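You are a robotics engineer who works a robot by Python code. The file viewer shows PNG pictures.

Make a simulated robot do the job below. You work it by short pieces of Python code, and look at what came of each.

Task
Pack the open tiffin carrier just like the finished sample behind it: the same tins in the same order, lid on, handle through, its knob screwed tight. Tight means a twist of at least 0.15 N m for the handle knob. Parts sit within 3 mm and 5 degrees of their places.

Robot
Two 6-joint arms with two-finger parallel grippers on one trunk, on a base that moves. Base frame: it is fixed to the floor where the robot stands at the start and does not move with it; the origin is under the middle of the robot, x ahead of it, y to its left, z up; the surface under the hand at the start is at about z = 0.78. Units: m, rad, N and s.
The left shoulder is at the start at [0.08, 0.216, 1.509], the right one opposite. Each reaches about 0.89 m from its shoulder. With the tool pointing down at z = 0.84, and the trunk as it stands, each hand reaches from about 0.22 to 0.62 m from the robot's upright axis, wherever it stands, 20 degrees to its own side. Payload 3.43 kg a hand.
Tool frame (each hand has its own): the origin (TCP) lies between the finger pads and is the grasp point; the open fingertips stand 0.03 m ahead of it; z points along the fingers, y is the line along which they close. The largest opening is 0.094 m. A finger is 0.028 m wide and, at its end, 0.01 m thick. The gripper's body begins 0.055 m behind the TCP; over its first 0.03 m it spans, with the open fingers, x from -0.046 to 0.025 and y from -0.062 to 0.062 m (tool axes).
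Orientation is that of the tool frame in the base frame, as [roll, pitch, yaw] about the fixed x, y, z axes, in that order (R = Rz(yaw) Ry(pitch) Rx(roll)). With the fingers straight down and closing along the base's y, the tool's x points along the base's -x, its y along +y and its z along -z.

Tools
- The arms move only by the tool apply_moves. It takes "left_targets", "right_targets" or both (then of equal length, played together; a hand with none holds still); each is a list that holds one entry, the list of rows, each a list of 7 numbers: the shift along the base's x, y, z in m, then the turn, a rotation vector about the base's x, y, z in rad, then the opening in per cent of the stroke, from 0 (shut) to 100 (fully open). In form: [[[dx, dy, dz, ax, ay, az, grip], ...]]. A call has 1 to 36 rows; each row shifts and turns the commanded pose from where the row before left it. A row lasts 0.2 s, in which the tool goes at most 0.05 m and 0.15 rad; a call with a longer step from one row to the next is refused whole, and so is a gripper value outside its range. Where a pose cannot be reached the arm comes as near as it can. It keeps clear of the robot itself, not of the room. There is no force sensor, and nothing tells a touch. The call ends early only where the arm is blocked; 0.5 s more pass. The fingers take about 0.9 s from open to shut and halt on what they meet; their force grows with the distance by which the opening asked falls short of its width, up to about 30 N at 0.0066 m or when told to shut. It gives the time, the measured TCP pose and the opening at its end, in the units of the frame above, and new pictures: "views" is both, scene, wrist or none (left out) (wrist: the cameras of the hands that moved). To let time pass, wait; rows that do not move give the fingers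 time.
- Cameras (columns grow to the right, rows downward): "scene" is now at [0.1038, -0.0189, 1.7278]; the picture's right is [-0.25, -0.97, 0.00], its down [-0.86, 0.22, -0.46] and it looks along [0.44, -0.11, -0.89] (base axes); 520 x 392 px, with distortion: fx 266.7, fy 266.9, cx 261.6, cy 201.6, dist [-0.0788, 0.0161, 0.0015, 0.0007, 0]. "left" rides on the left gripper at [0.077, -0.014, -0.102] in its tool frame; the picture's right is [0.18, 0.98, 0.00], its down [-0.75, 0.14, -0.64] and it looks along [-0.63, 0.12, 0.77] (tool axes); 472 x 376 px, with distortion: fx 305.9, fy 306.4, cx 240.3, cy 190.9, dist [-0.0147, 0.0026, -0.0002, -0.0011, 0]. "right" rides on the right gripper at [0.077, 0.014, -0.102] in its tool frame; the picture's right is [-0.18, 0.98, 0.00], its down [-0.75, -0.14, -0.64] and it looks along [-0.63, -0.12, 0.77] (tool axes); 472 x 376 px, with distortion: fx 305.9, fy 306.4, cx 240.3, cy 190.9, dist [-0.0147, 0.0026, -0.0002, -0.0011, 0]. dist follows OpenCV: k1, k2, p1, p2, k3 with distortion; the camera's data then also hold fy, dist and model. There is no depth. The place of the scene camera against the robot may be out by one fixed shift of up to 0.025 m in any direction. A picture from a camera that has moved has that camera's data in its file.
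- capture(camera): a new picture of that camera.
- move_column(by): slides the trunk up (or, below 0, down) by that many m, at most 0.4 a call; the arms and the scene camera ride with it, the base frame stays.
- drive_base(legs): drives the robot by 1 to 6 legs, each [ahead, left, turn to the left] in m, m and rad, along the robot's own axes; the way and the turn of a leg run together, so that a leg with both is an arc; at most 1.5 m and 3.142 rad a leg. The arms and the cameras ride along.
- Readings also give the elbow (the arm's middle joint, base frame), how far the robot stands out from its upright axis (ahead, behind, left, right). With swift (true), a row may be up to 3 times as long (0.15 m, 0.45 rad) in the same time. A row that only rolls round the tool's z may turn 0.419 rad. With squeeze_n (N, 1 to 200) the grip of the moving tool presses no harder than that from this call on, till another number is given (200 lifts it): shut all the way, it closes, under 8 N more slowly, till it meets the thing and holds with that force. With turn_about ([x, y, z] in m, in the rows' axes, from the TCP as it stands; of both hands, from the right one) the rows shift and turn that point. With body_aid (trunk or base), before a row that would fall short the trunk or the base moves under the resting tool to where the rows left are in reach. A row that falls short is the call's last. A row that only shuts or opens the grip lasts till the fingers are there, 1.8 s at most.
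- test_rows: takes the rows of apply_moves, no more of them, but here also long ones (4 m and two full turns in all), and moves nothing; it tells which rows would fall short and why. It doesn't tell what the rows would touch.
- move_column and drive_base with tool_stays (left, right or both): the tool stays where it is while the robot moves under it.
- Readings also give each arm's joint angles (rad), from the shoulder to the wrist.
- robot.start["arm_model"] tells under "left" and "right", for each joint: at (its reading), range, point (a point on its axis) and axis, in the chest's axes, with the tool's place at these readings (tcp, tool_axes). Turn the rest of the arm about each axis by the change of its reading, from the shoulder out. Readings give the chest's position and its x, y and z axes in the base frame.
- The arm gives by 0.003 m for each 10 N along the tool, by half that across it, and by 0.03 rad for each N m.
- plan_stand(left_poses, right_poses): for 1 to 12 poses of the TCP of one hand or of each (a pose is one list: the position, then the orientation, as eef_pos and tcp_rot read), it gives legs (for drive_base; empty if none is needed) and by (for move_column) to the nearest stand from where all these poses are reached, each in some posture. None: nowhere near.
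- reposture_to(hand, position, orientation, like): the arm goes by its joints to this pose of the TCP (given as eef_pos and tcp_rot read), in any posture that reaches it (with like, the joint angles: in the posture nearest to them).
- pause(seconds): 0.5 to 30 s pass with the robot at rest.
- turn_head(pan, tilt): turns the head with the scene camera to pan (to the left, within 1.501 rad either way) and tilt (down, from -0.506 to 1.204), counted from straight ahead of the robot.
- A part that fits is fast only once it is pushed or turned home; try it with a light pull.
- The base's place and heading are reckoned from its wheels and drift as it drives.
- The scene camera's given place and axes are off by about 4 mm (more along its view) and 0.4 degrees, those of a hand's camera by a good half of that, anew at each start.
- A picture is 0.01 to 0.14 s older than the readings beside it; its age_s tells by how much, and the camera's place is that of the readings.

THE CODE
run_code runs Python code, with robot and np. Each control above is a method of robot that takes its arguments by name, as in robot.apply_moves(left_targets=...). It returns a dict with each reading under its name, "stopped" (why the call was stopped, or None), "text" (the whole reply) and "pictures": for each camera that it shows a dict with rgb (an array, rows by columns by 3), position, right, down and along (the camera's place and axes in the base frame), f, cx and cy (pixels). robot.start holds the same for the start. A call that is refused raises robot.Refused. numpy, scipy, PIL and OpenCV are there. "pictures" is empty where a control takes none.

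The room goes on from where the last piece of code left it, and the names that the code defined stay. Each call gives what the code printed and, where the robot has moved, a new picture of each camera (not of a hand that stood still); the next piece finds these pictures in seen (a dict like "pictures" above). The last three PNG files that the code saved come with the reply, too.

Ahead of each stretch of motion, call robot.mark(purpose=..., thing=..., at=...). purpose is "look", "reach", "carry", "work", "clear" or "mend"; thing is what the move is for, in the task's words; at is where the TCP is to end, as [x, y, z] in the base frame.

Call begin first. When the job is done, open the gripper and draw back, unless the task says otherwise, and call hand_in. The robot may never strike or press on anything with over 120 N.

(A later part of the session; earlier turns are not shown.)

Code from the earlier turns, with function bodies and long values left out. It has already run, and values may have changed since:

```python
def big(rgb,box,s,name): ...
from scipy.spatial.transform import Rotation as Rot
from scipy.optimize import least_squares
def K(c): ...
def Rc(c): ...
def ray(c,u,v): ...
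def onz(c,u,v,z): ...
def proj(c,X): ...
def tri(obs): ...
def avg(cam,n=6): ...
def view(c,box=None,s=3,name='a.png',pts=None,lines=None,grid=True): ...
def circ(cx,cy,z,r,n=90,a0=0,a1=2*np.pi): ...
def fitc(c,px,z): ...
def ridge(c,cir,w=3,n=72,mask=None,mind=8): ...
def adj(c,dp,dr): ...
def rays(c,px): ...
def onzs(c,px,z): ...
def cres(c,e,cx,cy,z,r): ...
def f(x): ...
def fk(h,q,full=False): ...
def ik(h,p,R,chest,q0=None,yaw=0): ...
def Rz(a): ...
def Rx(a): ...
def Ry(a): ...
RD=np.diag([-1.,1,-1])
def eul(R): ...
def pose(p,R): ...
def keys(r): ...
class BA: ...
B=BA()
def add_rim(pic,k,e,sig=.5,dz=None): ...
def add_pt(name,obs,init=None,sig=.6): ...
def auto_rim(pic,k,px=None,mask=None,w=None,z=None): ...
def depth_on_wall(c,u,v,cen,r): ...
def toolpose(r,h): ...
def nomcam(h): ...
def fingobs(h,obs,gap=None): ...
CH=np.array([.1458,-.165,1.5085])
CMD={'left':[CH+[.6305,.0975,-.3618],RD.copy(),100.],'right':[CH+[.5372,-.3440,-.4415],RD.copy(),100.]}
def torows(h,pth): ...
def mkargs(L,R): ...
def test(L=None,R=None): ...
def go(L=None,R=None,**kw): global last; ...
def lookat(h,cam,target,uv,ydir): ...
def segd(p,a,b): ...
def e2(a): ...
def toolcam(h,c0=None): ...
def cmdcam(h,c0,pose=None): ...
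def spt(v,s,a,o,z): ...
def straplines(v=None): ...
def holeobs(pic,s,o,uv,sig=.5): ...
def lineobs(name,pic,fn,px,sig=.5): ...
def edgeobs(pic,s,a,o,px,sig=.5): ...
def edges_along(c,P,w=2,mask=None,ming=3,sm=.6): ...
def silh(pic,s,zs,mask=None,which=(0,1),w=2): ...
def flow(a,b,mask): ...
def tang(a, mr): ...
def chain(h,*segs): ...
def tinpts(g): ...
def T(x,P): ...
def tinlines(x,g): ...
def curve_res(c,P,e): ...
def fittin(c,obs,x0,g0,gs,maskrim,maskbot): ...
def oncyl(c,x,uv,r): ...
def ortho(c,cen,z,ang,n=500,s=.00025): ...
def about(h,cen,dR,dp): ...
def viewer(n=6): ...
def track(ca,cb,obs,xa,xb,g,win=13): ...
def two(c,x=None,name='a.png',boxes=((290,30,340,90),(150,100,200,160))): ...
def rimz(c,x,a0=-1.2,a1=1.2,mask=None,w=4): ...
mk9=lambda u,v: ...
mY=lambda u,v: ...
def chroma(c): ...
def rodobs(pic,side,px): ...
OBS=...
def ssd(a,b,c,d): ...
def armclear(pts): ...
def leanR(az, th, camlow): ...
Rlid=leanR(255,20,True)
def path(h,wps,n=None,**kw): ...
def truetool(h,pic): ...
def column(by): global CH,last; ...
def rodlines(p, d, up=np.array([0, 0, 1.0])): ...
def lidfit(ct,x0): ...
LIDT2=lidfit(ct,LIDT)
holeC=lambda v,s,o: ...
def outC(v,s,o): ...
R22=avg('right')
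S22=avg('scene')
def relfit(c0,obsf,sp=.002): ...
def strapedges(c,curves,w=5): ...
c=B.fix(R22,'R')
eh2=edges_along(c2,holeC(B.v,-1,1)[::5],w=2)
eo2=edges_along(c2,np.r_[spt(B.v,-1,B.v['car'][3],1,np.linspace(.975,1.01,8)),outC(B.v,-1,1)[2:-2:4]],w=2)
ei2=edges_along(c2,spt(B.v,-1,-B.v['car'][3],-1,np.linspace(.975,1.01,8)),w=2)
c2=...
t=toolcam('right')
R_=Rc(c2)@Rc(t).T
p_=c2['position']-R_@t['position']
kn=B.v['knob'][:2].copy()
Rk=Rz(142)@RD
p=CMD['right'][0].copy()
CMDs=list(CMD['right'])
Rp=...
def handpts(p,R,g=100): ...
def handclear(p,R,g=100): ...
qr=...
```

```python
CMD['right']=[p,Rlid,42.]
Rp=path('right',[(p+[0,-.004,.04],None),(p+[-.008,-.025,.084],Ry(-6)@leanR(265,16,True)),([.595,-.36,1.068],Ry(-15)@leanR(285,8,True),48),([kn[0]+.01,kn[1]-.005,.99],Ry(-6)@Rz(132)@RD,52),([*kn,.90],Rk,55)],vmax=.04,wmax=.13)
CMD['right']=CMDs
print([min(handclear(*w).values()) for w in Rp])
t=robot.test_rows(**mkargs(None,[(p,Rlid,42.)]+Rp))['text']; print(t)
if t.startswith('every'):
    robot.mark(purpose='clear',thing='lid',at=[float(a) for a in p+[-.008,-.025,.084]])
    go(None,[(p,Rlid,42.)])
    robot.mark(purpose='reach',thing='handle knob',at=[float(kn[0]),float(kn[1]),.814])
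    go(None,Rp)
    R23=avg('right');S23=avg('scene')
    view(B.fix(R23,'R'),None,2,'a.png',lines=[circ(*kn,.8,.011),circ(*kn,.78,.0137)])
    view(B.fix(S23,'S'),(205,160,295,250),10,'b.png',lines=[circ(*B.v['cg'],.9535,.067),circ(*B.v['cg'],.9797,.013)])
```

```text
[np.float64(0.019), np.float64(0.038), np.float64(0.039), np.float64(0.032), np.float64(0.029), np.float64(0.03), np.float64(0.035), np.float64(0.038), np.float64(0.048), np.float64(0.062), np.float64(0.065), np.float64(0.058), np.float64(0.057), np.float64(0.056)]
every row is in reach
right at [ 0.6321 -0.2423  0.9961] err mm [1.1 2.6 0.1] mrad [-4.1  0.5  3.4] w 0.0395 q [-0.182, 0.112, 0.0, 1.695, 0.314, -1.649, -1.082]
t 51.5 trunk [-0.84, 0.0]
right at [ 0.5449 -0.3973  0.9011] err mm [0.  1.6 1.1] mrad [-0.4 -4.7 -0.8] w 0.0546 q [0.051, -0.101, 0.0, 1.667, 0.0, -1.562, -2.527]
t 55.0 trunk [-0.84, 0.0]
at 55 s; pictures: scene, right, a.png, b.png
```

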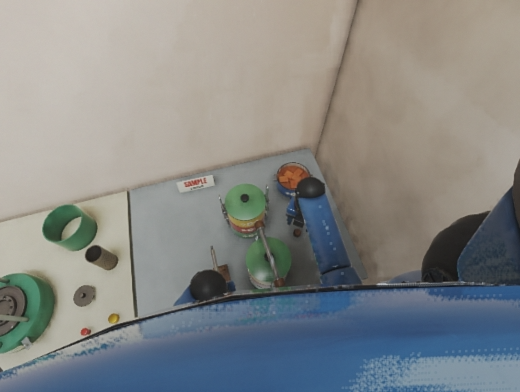

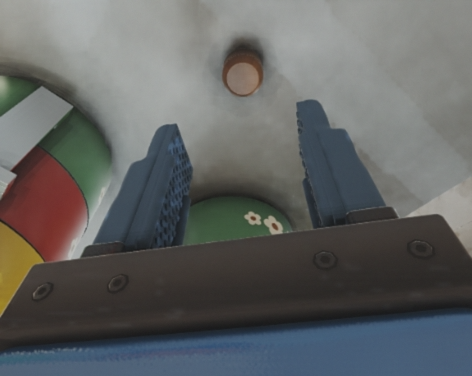

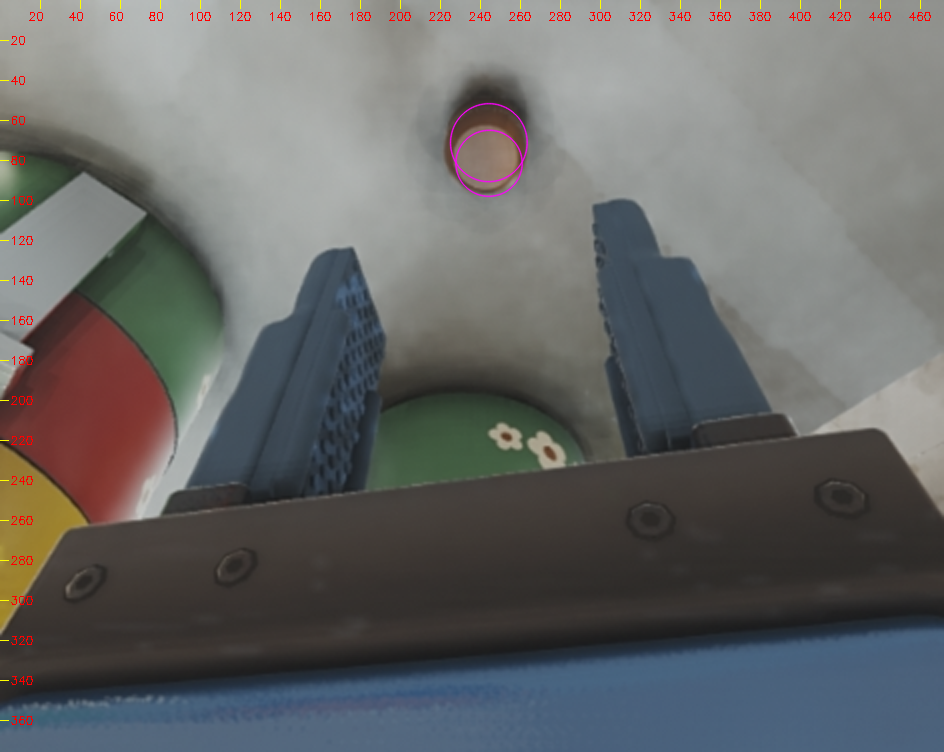

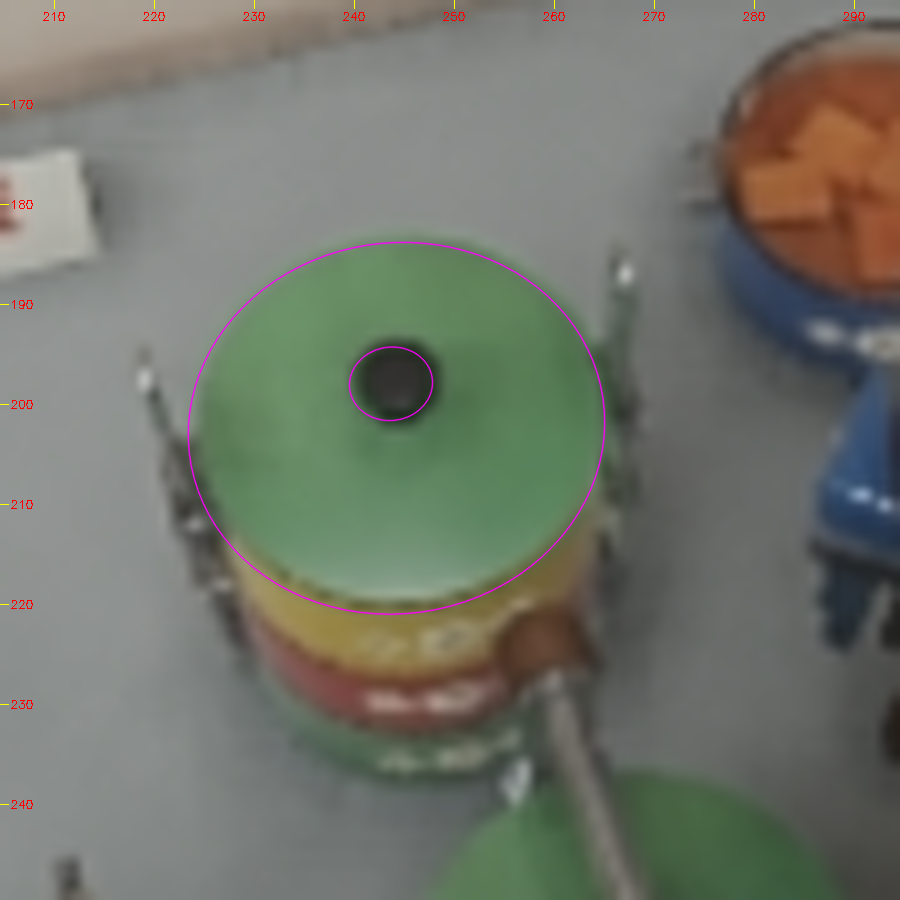

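```python
view(R23,(215,42,272,102),15,'a.png')
cm=B.fix(R23,'R'); cc=cmdcam('right',R23)
for z in(.799,.801):
    for c in(cm,cc):
        cir=(*onz(c,243.3,78.5,z)[:2],z,.011)
        for w in(2.5,1.5):
            e=edges_along(c,circ(*cir,n=30),w=w); cir=fitc(c,e,z)
        print(len(e),np.array(cir))
print(toolpose(last,'right')[0],CMD['right'][0],fk('right',last['right_joint angles'])[0]+CH)
```

```text
27 [ 0.5467 -0.3994  0.799   0.0107]
28 [ 0.5466 -0.4028  0.799   0.0106]
27 [ 0.5472 -0.4     0.801   0.0106]
28 [ 0.547  -0.4033  0.801   0.0105]
[ 0.5449 -0.3973  0.9011] [ 0.5449 -0.3989  0.9   ] [ 0.5436 -0.3969  0.901 ]
at 55 s; pictures: a.png
```

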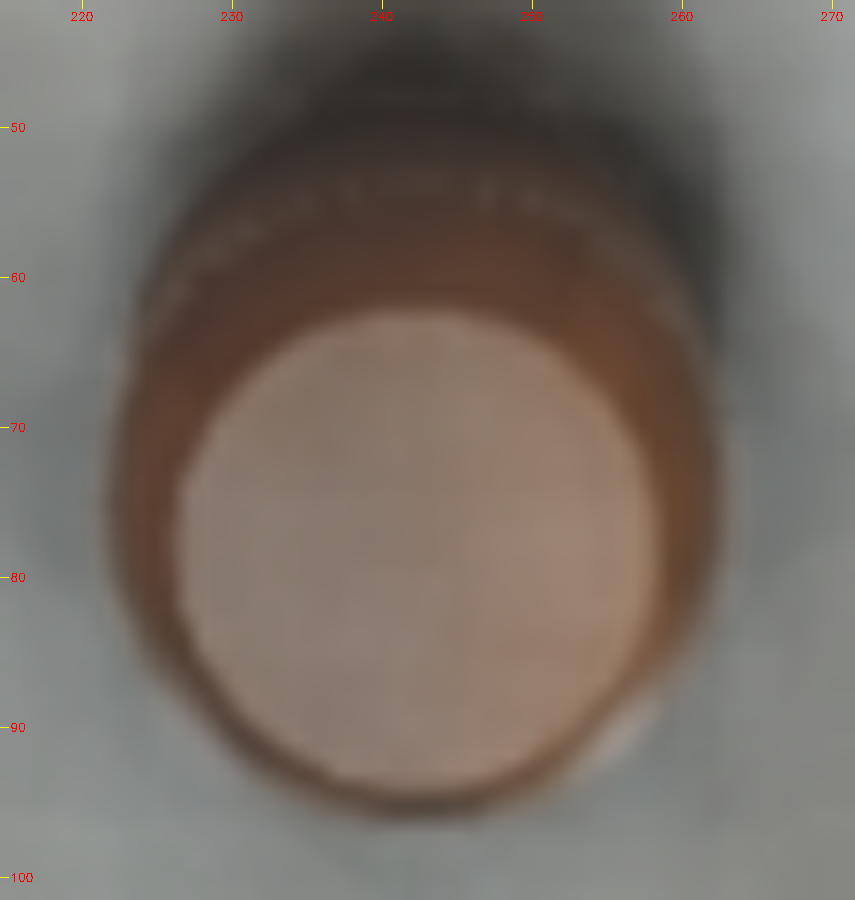

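```python
pk=np.array([.5472,-.4028,.8135])
robot.mark(purpose='reach',thing='handle knob',at=[float(a) for a in pk])
go(None,path('right',[([*pk[:2],.85],None,48),(pk,None,44)],n=4))
R24=avg('right'); ct=toolcam('right',R24)
def knobfit(ct,x0,mask=None):
    x=np.array(x0,float)
    for w in(6,3,1.5):
        e=edges_along(ct,circ(*x,.0106,n=40),w=w,mask=mask,ming=2)
        s=least_squares(lambda x:np.r_[curve_res(ct,circ(*x,.0106,n=120),e)/.5,(x[2]-x0[2])/.001],x,x_scale=1e-3,loss='soft_l1',f_scale=1); x=s.x
    print(len(e),round(s.cost,1),x); return x
kx=knobfit(ct,[0,0,.0145])
view(ct,(170,80,320,210),7,'a.png',lines=[circ(*kx,.0106),circ(kx[0],kx[1],kx[2]+.02,.0135),circ(kx[0],kx[1],kx[2]+.004,.0135)])
```

```text
right at [ 0.5475 -0.4014  0.8134] err mm [ 0.3  1.4 -0.1] mrad [ 0.5 -0.4 -2.8] w 0.0457 q [0.066, -0.023, 0.0, 1.304, 0.002, -1.281, -2.543]
t 56.7 trunk [-0.84, 0.0]
39 11.6 [-0.001  -0.      0.0118]
at 57 s; pictures: scene, right, a.png
```

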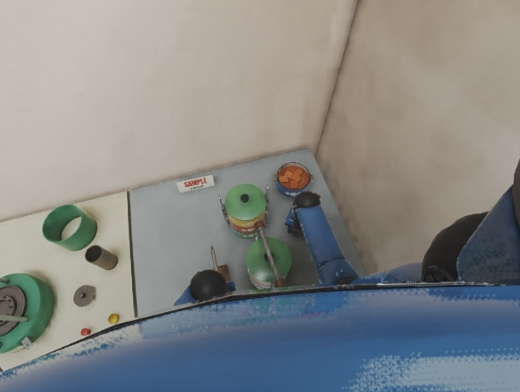

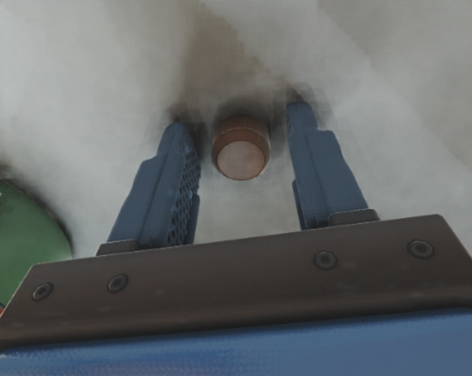

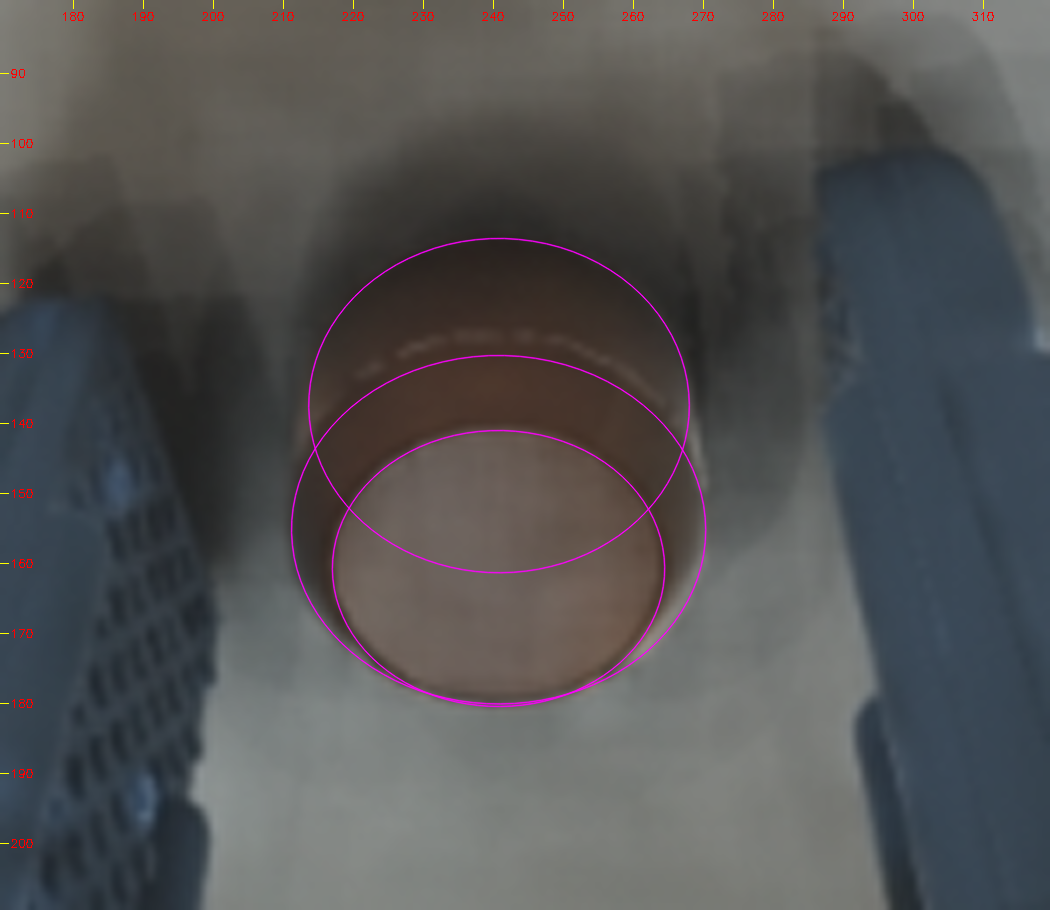

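```python
go(None,[(pk,Rk,0.)])
R25=avg('right'); ct=toolcam('right',R25)
view(ct,(170,80,320,210),7,'a.png',lines=[circ(0,0,.0135,.0106),circ(0,0,.0335,.0135)])
# handle in the left tool frame
L25=avg('left'); tl=toolcam('left',L25)
def hl(x): return rodlines(x[:3],[-1,x[3],x[4]],up=np.array([0,0,-1.]))
def cylres(c,p,d,r,px):
    d=np.array(d,float);d/=np.linalg.norm(d); n=np.cross(d,rays(c,px)); n/=np.linalg.norm(n,axis=1)[:,None]; return np.abs(n@(p-c['position']))-r
def cylsil(c,p,d,r,s):
    d=np.array(d,float);d/=np.linalg.norm(d); w=c['position']-p; w=w-(w@d)*d; D=np.linalg.norm(w); w/=D; n=np.cross(d,w); k=r/D
    return [p+np.outer(s,d)+r*(k*w+sg*np.sqrt(1-k*k)*n) for sg in(1,-1)]
xh=np.array([-.0067,0,.0123,0,.008])
for w in(4,2):
    Ls=hl(xh); e0=edges_along(tl,Ls[0],w=w,ming=1.5); e2_=edges_along(tl,Ls[2],w=w,mask=lambda u,v:v>180 and 216<u<260)
    er=np.vstack([edges_along(tl,P,w=w,mask=lambda u,v:192<v<228) for P in cylsil(tl,xh[:3],[-1,xh[3],xh[4]],.006,np.linspace(.01,.06,16))])
    f=lambda x:np.r_[curve_res(tl,hl(x)[0],e0)/1.,curve_res(tl,hl(x)[2],e2_)/.7,cylres(tl,x[:3],[-1,x[3],x[4]],.006,er)/.0003,(x[2]-.0123)/.0007,(x[4]-.008)/.005]
    s=least_squares(f,xh,x_scale=1e-3,loss='soft_l1'); xh=s.x
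print(xh,s.cost,len(e0),len(e2_),len(er))
view(tl,(170,95,310,245),6,'b.png',lines=hl(xh))
```

```text
right at [ 0.5477 -0.4024  0.8139] err mm [0.5 0.4 0.4] mrad [ 0.5 -0.4 -2.8] w 0.027 q [0.065, -0.026, 0.0, 1.307, 0.0, -1.283, -2.541]
t 57.5 trunk [-0.84, 0.0]
[-0.008  -0.0001  0.0134 -0.0013  0.0054] 8.46300919353647 28 8 16
at 58 s; pictures: scene, right, a.png, b.png
```

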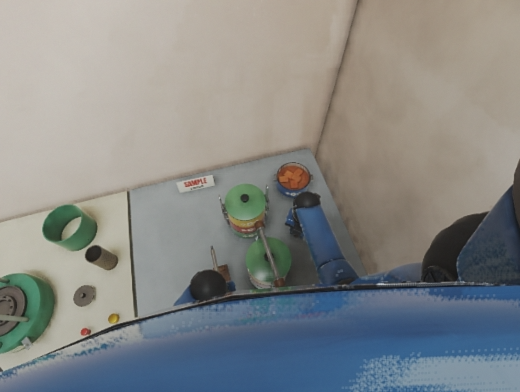

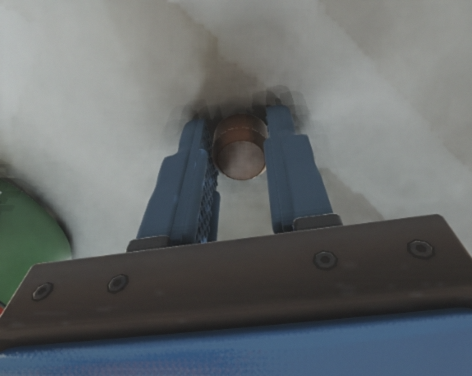

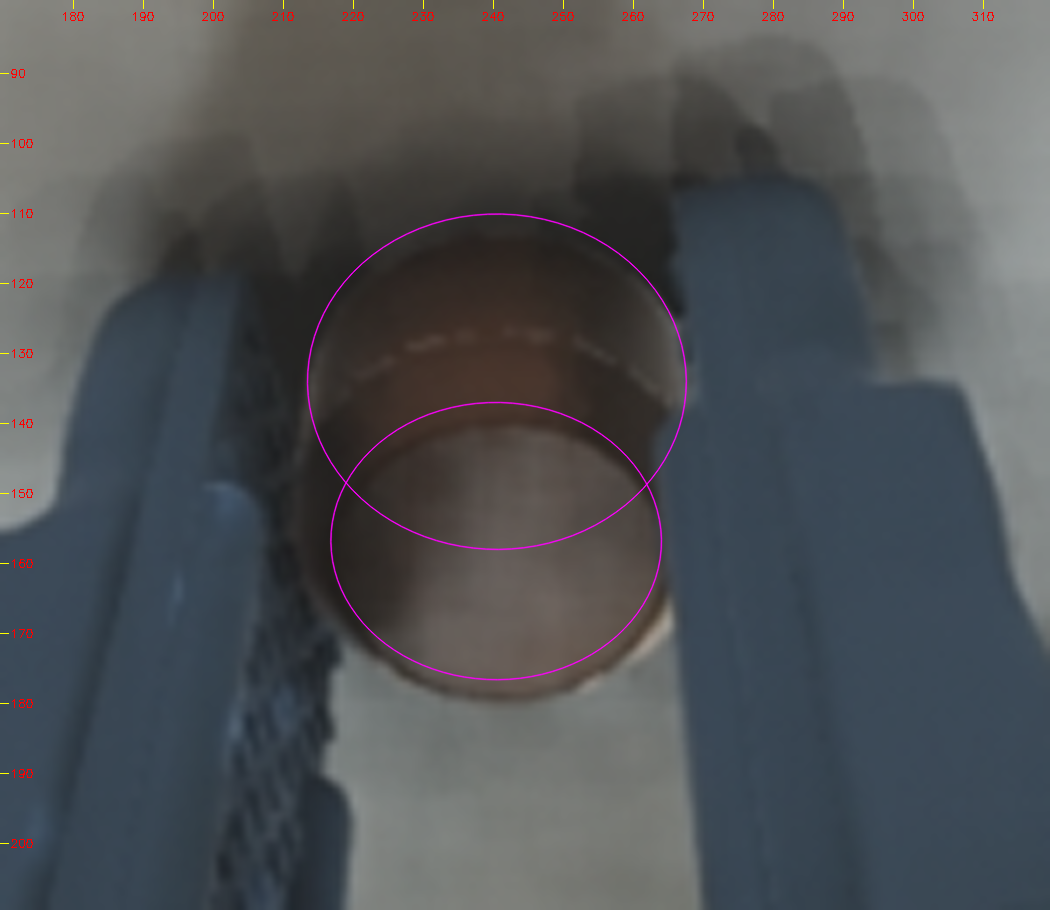

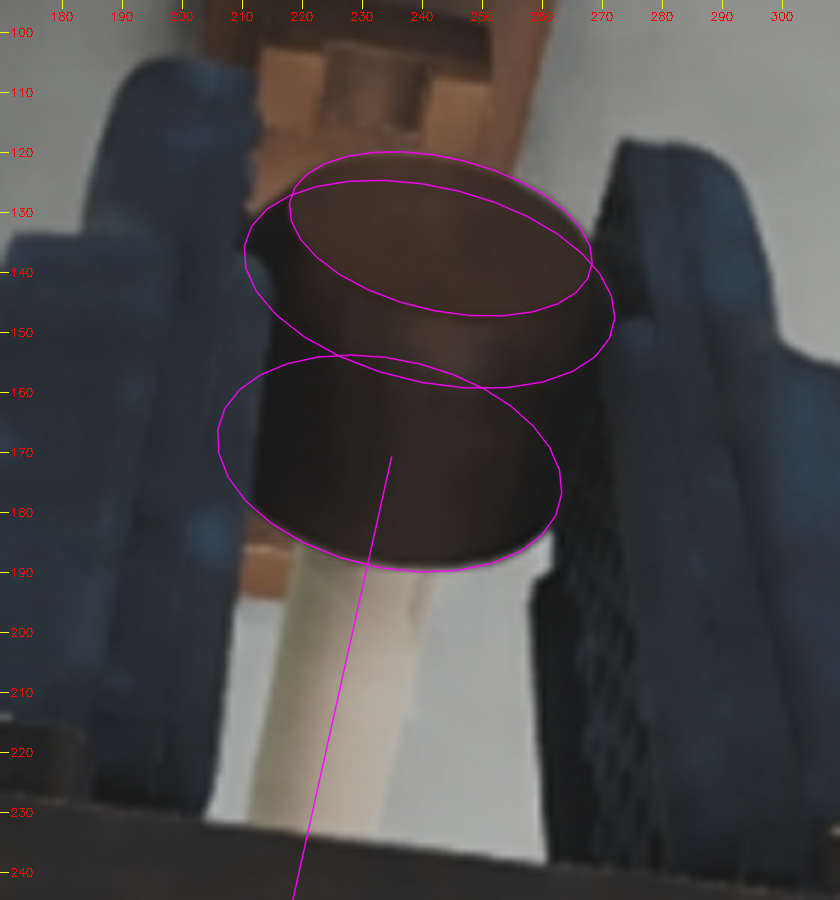

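```python
HP=np.array([-.0075,0,.0129]); HD=np.array([-1,-.001,.005]); HD/=np.linalg.norm(HD); HL=.1605
KP=np.array([-.001,0,.033])
zh=B.v['car'][4]; hLo=spt(B.v,1,0,1,zh)[0]; hRo=spt(B.v,-1,0,1,zh)[0]; AX=(hLo-hRo)/np.linalg.norm(hLo-hRo); print(hLo,hRo,AX)
Rins=Rot.align_vectors([-AX,[0,0,-1]],[HD,[0,0,1]],weights=[1e4,1])[0].as_matrix()
def Lins(s): # s: tip's travel past the left strap's outer face
    return hLo-s*AX-Rins@(HP+HL*HD)
def Rscrew(roll): # roll 0: camera up; positive = clockwise as seen from the hand
    x=np.array([0,0,1.]); x=x-(x@AX)*AX; x/=np.linalg.norm(x)
    return np.array([x,np.cross(AX,x),AX]).T@Rz(roll)
def Pscrew(gap,roll): return hRo-gap*AX-Rscrew(roll)@KP   # gap: knob face to the strap
ROLL0=-226
Rw=Rscrew(ROLL0); Pw=Pscrew(.024,ROLL0)-.013*Rw[:,0]; print(Pw,ik('right',Pw,Rw,CH,q0=[.3,.3,0,.9,1.4,-1.9,-2.7]))
Rmid=lambda f:Rot.from_rotvec(f*Rot.from_matrix(Rw@Rk.T).as_rotvec()).as_matrix()@Rk
Rp=path('right',[(pk+[0,0,.05],Rk),([.565,-.392,.93],Rmid(.25)),([.60,-.378,.99],Rmid(.62)),(Pw,Rw)],vmax=.04,wmax=.125)
Pl0=Lins(-.010); print(Pl0)
Lp=path('left',[([.45,-.01,.98],Rz(-25)@RD),([.56,.04,1.01],Rz(-60)@RD),([.63,.04,1.024],Rz(-88)@RD),(Pl0,Rins)],n=len(Rp),vmax=.04,wmax=.125)
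print(len(Rp),len(Lp))
qr=last['right_joint angles']
for i,(w,wl) in enumerate(zip(Rp,Lp)):
    qr,e,pts=ik('right',w[0],w[1],CH,q0=qr); hc=handclear(w[0],w[1],30)
    print(i,np.round(qr,2),'hand',min(hc,key=hc.get),min(hc.values()),'arm',min(armclear(pts).values()),'wrist y',pts[5][1].round(3),'tip',np.round(wl[0]+wl[1]@(HP+HL*HD),3))
test(Lp,Rp)
```

```text
[ 0.6345 -0.1581  1.012 ] [ 0.633  -0.3069  1.012 ] [0.0103 0.9999 0.    ]
[ 0.6238 -0.3638  1.0203] (array([ 0.4436,  0.3634,  0.    ,  0.7892,  1.3851, -1.9647, -2.8287]), np.float64(3.0135263161828986e-11), array([[ 0.2253, -0.3805,  1.6106],
       [ 0.2254, -0.3805,  1.5087],
       [ 0.2603, -0.3971,  1.4071],
       [ 0.373 , -0.4507,  1.1831],
       [ 0.4434, -0.4841,  1.1081],
       [ 0.6217, -0.5688,  1.0204],
       [ 0.6224, -0.4988,  1.0204]]))
[0.6364 0.02   1.0249]
16 16
0 [ 0.07 -0.04  0.    1.39  0.   -1.35 -2.55] hand sample 0.057 arm 0.068 wrist y -0.403 tip [ 0.536 -0.096  0.93 ]
1 [ 0.08 -0.07  0.    1.53  0.02 -1.46 -2.56] hand sample 0.057 arm 0.075 wrist y -0.406 tip [ 0.557 -0.088  0.941]
2 [ 0.14 -0.06  0.    1.59  0.13 -1.55 -2.62] hand strapR 0.059 arm 0.084 wrist y -0.428 tip [ 0.576 -0.082  0.952]
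3 [ 0.2  -0.04  0.    1.61  0.24 -1.63 -2.65] hand strapR 0.057 arm 0.092 wrist y -0.447 tip [ 0.592 -0.08   0.961]
4 [ 0.24 -0.01  0.    1.61  0.35 -1.7  -2.67] hand strapR 0.056 arm 0.1 wrist y -0.465 tip [ 0.606 -0.082  0.968]
5 [ 0.29  0.02  0.    1.59  0.46 -1.75 -2.69] hand strapR 0.056 arm 0.11 wrist y -0.484 tip [ 0.617 -0.085  0.975]
6 [ 0.33  0.05  0.    1.56  0.57 -1.8  -2.69] hand strapR 0.048 arm 0.119 wrist y -0.501 tip [ 0.627 -0.088  0.98 ]
7 [ 0.36  0.09  0.    1.51  0.67 -1.84 -2.69] hand strapR 0.041 arm 0.126 wrist y -0.517 tip [ 0.634 -0.091  0.986]
8 [ 0.39  0.12  0.    1.45  0.78 -1.87 -2.69] hand strapR 0.035 arm 0.13 wrist y -0.532 tip [ 0.64  -0.096  0.991]
9 [ 0.41  0.16  0.    1.38  0.88 -1.89 -2.69] hand strapR 0.028 arm 0.134 wrist y -0.544 tip [ 0.643 -0.102  0.995]
10 [ 0.43  0.19  0.    1.3   0.98 -1.91 -2.7 ] hand strapR 0.024 arm 0.14 wrist y -0.554 tip [ 0.645 -0.111  0.999]
11 [ 0.44  0.22  0.    1.21  1.08 -1.92 -2.71] hand strapR 0.021 arm 0.142 wrist y -0.562 tip [ 0.645 -0.118  1.002]
12 [ 0.45  0.26  0.    1.11  1.17 -1.93 -2.73] hand strapR 0.023 arm 0.143 wrist y -0.567 tip [ 0.643 -0.123  1.006]
13 [ 0.45  0.29  0.    1.    1.26 -1.94 -2.76] hand strapR 0.022 arm 0.142 wrist y -0.57 tip [ 0.64  -0.127  1.008]
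14 [ 0.45  0.34  0.    0.87  1.35 -1.96 -2.8 ] hand strapR 0.021 arm 0.139 wrist y -0.57 tip [ 0.636 -0.129  1.011]
15 [ 0.44  0.36  0.    0.79  1.39 -1.96 -2.83] hand strapR 0.019 arm 0.138 wrist y -0.569 tip [ 0.635 -0.148  1.012]
every row is in reach
at 58 s; pictures: scene
```

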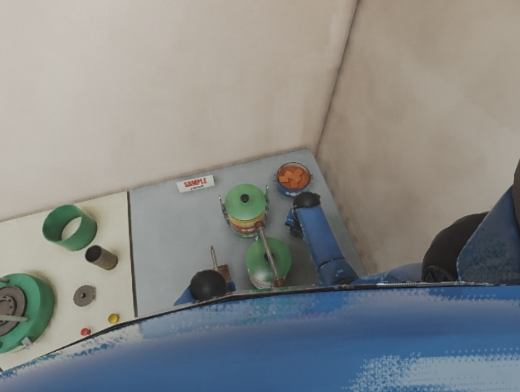

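```python
robot.mark(purpose='carry',thing='handle (left hand) and its knob (right hand)',at=[float(a) for a in Pl0])
go(Lp,Rp)
R26=avg('right');L26=avg('left');S26=avg('scene')
def rodnow(pose=None):
    p,R=pose or toolpose(last,'left'); return rodlines(p+R@HP,R@HD)
def straplines(v=None):
    v=v or B.v; return [f(v,s,o) for s in(1,-1) for o in(1,-1) for f in(holeC,outC)]
c=B.fix(R26,'R')
view(c,(150,0,350,180),6,'a.png');view(c,(150,0,350,180),6,'b.png',lines=straplines()+rodnow()[3:])
view(B.fix(S26,'S'),(160,170,300,240),8,'c.png',lines=rodnow()[3:])
```

```text
left at [0.6373 0.0173 1.0245] err mm [ 0.9 -2.7 -0.4] mrad [2.  0.6 2.5] w 0.0268 q [-0.077, 0.178, 0.0, 1.737, 0.003, -1.916, -1.499]
right at [ 0.6244 -0.3627  1.0213] err mm [0.6 1.1 1. ] mrad [-0.8  4.1 -8.8] w 0.027 q [0.442, 0.349, 0.0, 0.82, 1.393, -1.96, -2.808]
t 61.3 trunk [-0.84, 0.0]
at 61 s; pictures: scene, right, left, a.png, b.png, c.png
```

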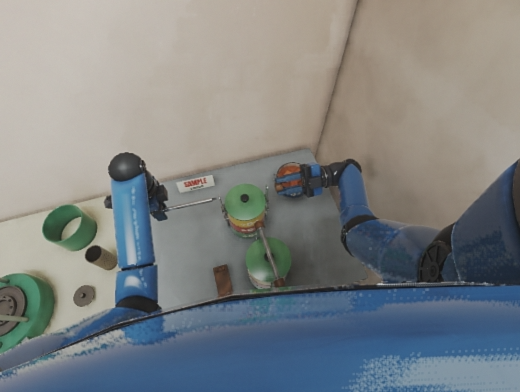

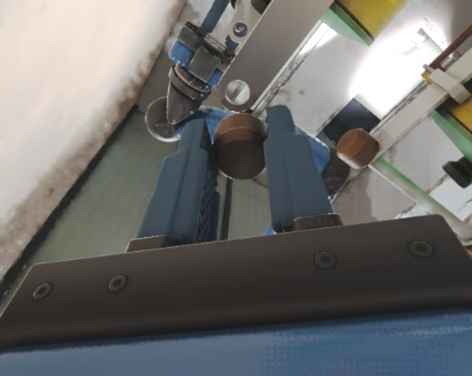

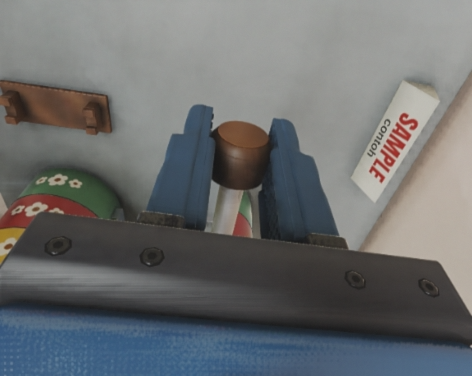

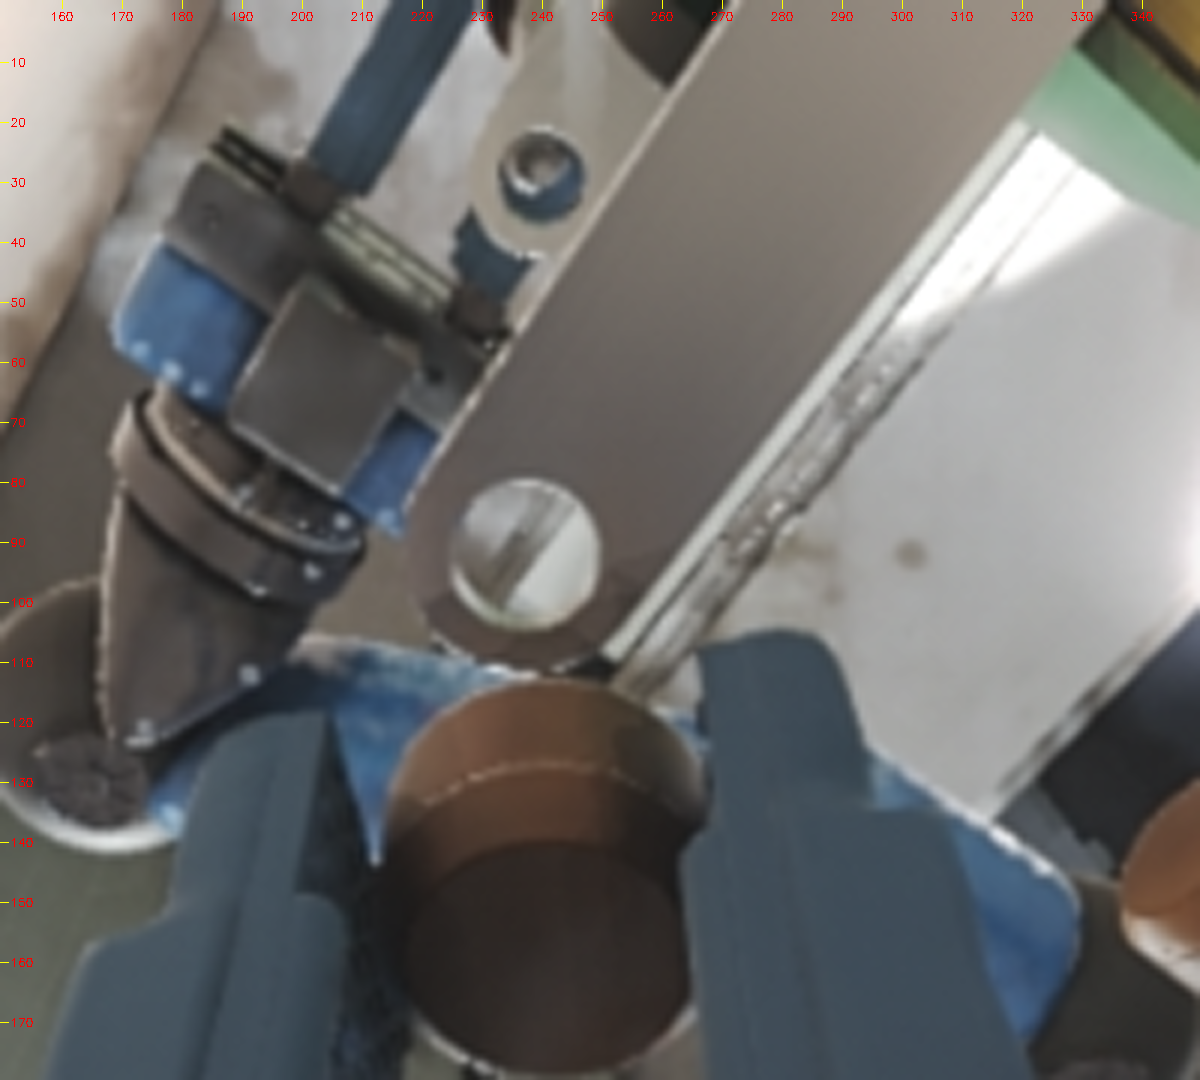

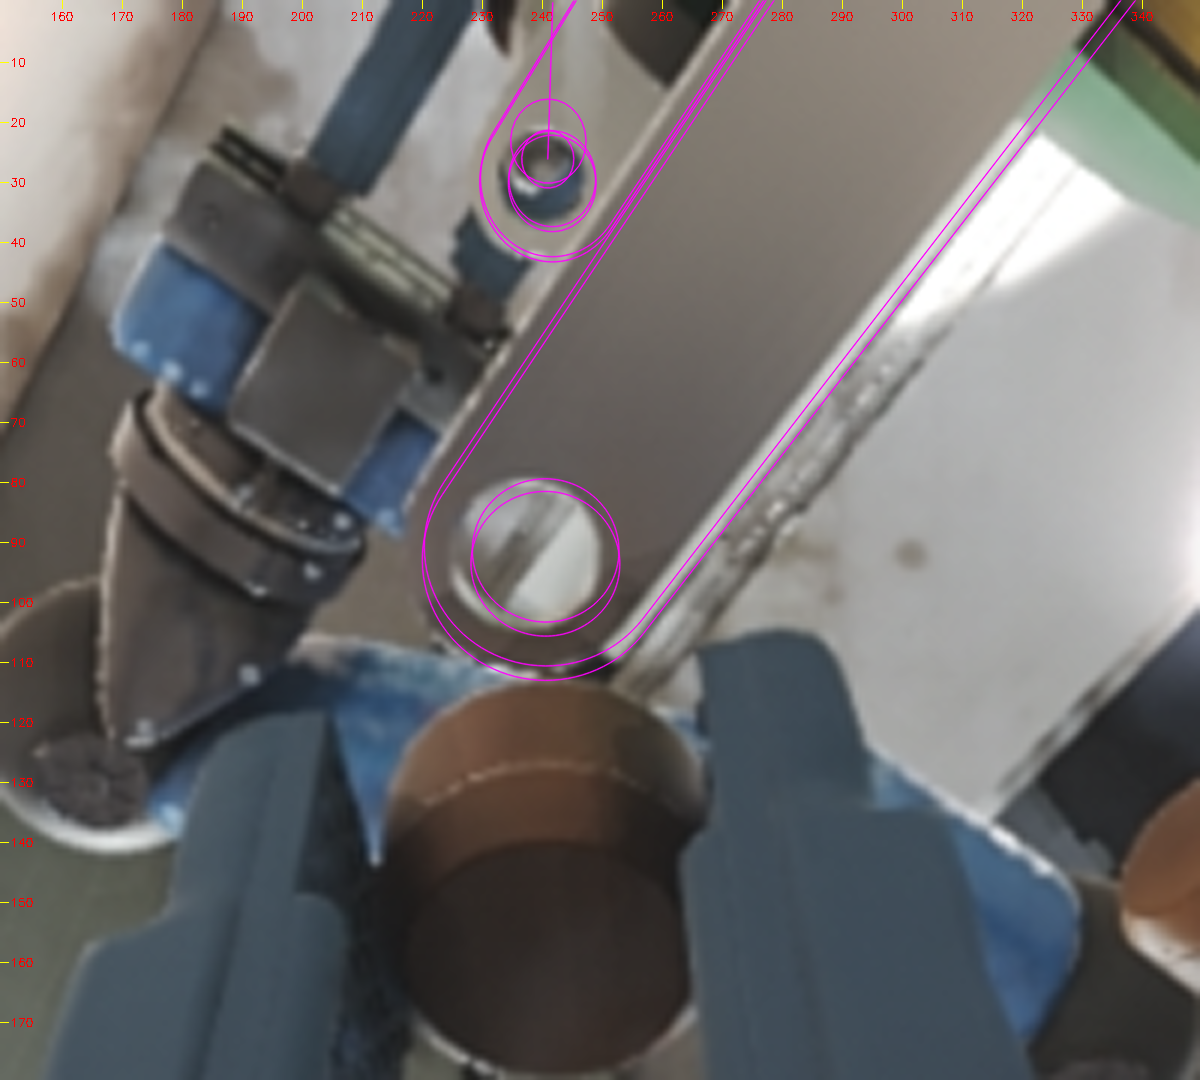

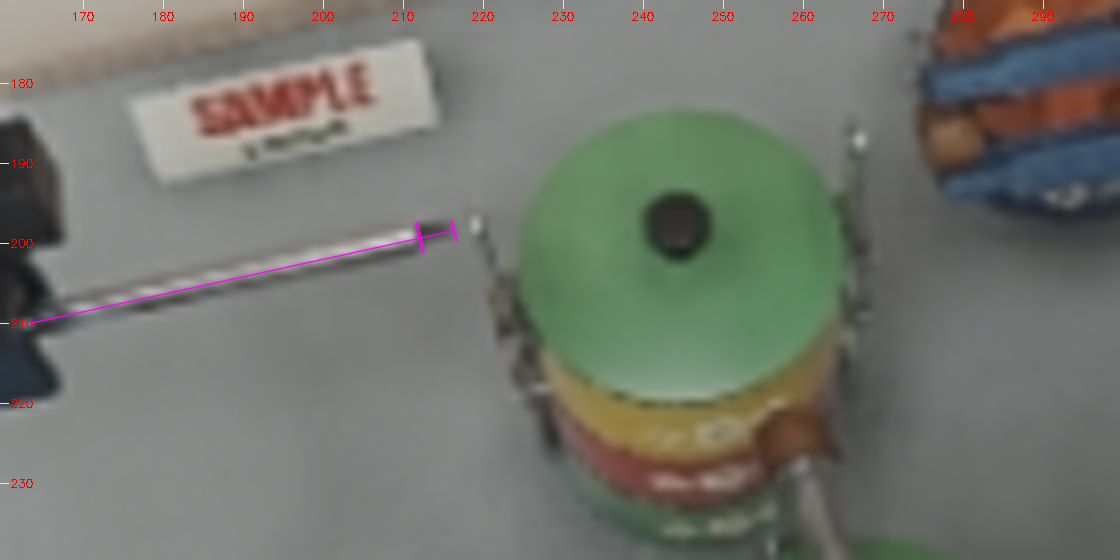

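```python
c=B.fix(R26,'R')
c2=relfit(c,lambda c:np.r_[proj(c,spt(B.v,-1,0,1,zh))[0]-(237.3,92.2),proj(c,spt(B.v,1,0,-1,zh))[0]-(239.9,29)]/.4)
def regholes(c2,w=1.5,useL=True,mask=None):
    eR=edges_along(c2,holeC(B.v,-1,1)[::4],w=w,mask=mask); eL=edges_along(c2,holeC(B.v,1,-1)[::5],w=w)
    eO=np.vstack([edges_along(c2,spt(B.v,-1,-B.v['car'][3],1,np.linspace(.97,1.01,8)),w=w),edges_along(c2,spt(B.v,-1,B.v['car'][3],1,np.linspace(.97,1.005,8)),w=w)])
    return relfit(c2,lambda c:np.r_[curve_res(c,holeC(B.v,-1,1),eR)/.6,curve_res(c,holeC(B.v,1,-1),eL)/.6*useL,curve_res(c,outC(B.v,-1,1),eO)/1.5])
cV=regholes(c2)
print(cV['position']-c['position'],Rot.from_matrix(Rc(cV)@Rc(c).T).as_rotvec())
view(cV,(222,8,258,48),24,'a.png');view(cV,(222,8,258,48),24,'b.png',lines=[holeC(B.v,1,-1),holeC(B.v,1,1),outC(B.v,1,-1)]+rodnow()[4:])
view(cV,(212,72,262,116),18,'c.png',lines=[holeC(B.v,-1,-1),holeC(B.v,-1,1),outC(B.v,-1,1)])
```

```text
relfit [-0.0018  0.0001 -0.0002  0.0003 -0.0001  0.    ] 0.5
relfit [-0.0003  0.0003  0.     -0.0006 -0.     -0.0007] 11.7
[-0.0021  0.0004 -0.0002] [-0.0004 -0.0001 -0.0007]
at 61 s; pictures: a.png, b.png, c.png
```

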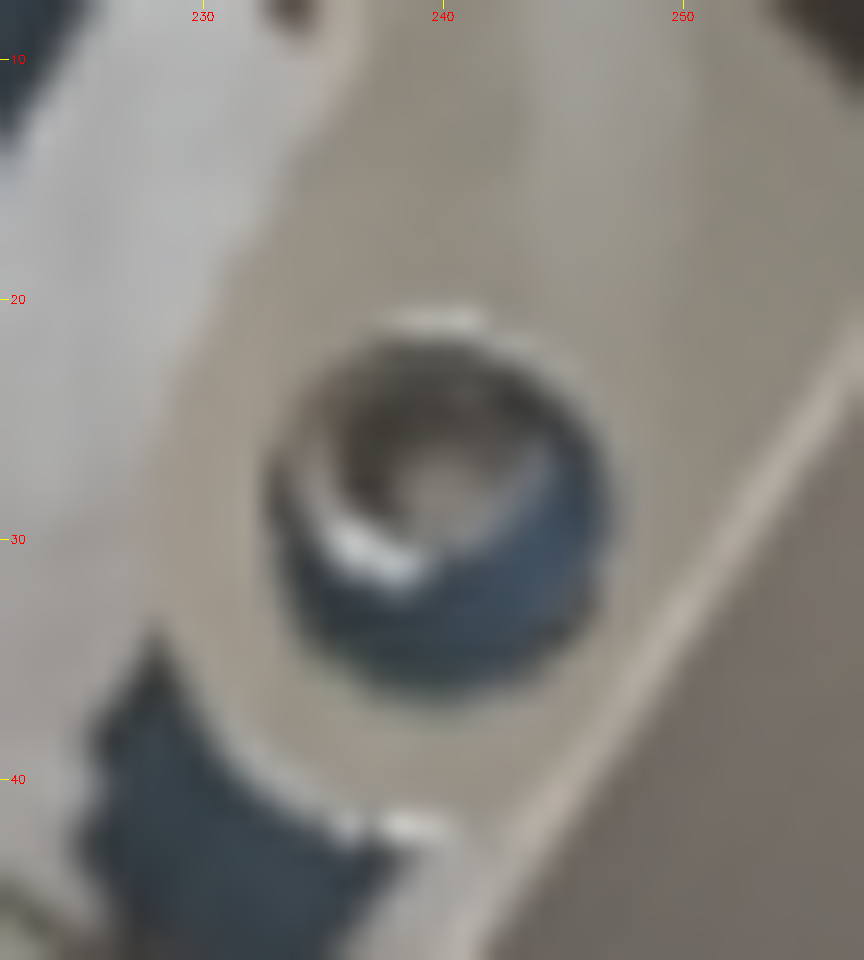

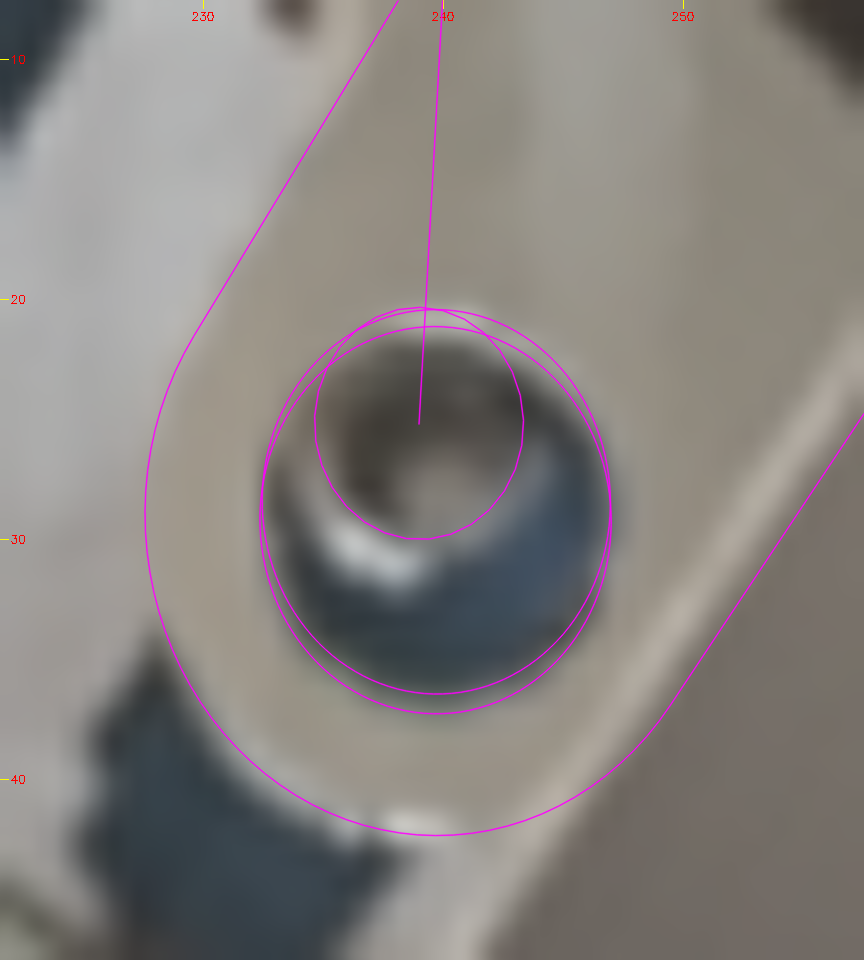

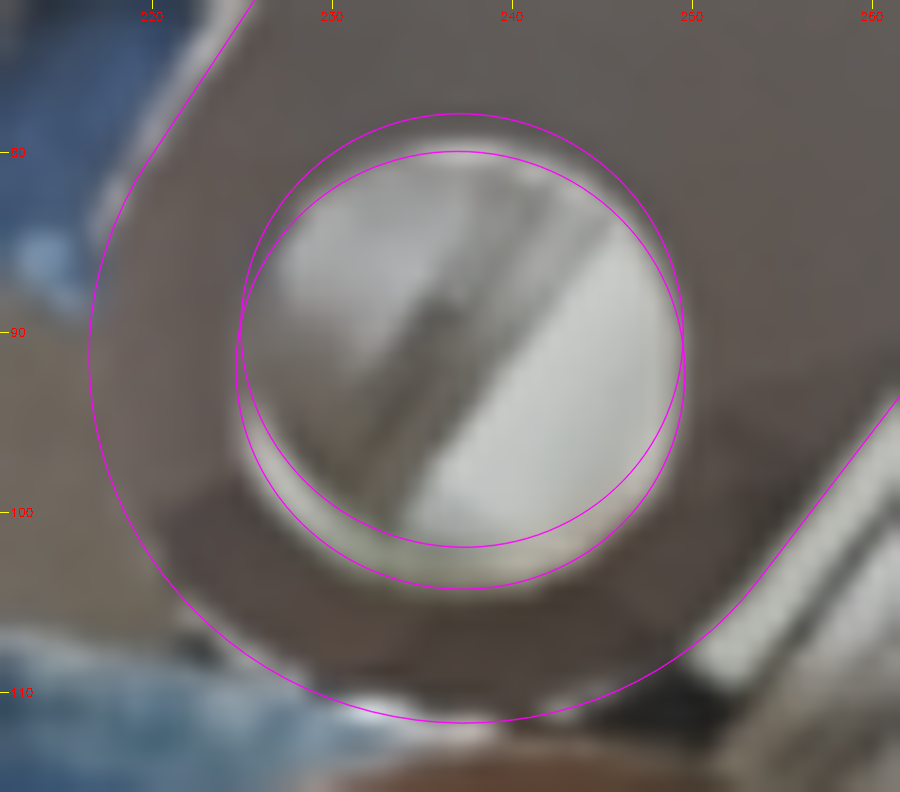

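```python
def offaxis(c,uv,s):
    P=hLo-s*AX; d=ray(c,*uv); X=c['position']+d*((P-c['position'])@AX)/(d@AX); return np.round((X-P)*1000,2)
print(offaxis(cV,(239.2,26.6),-.008))
robot.mark(purpose='work',thing='handle',at=[float(a) for a in Lins(.1605)])
p=CMD['left'][0].copy(); Rl=CMD['left'][1]
go([(p-AX*d+[-.0002,0,-.0001],Rl,0.) for d in(.005,.012,.016)])
def viewer2(n=6):
    c=dict(cV); c['rgb']=avg('right',n)['rgb']; return c
c27=viewer2()
view(c27,(222,8,258,48),24,'a.png');view(c27,(222,8,258,48),24,'b.png',lines=[holeC(B.v,1,-1),outC(B.v,1,-1)]+rodlines(hLo-(.008-HL)*AX,-AX)[3:5])
```

```text
[ 0.43 -0.    0.32]
left at [0.6384 0.0023 1.0239] err mm [ 2.4 -1.7 -0.9] mrad [2.  0.6 2.5] w 0.0268 q [-0.113, 0.182, 0.0, 1.728, 0.003, -1.911, -1.461]
t 62.4 trunk [-0.84, 0.0]
at 62 s; pictures: scene, left, a.png, b.png
```

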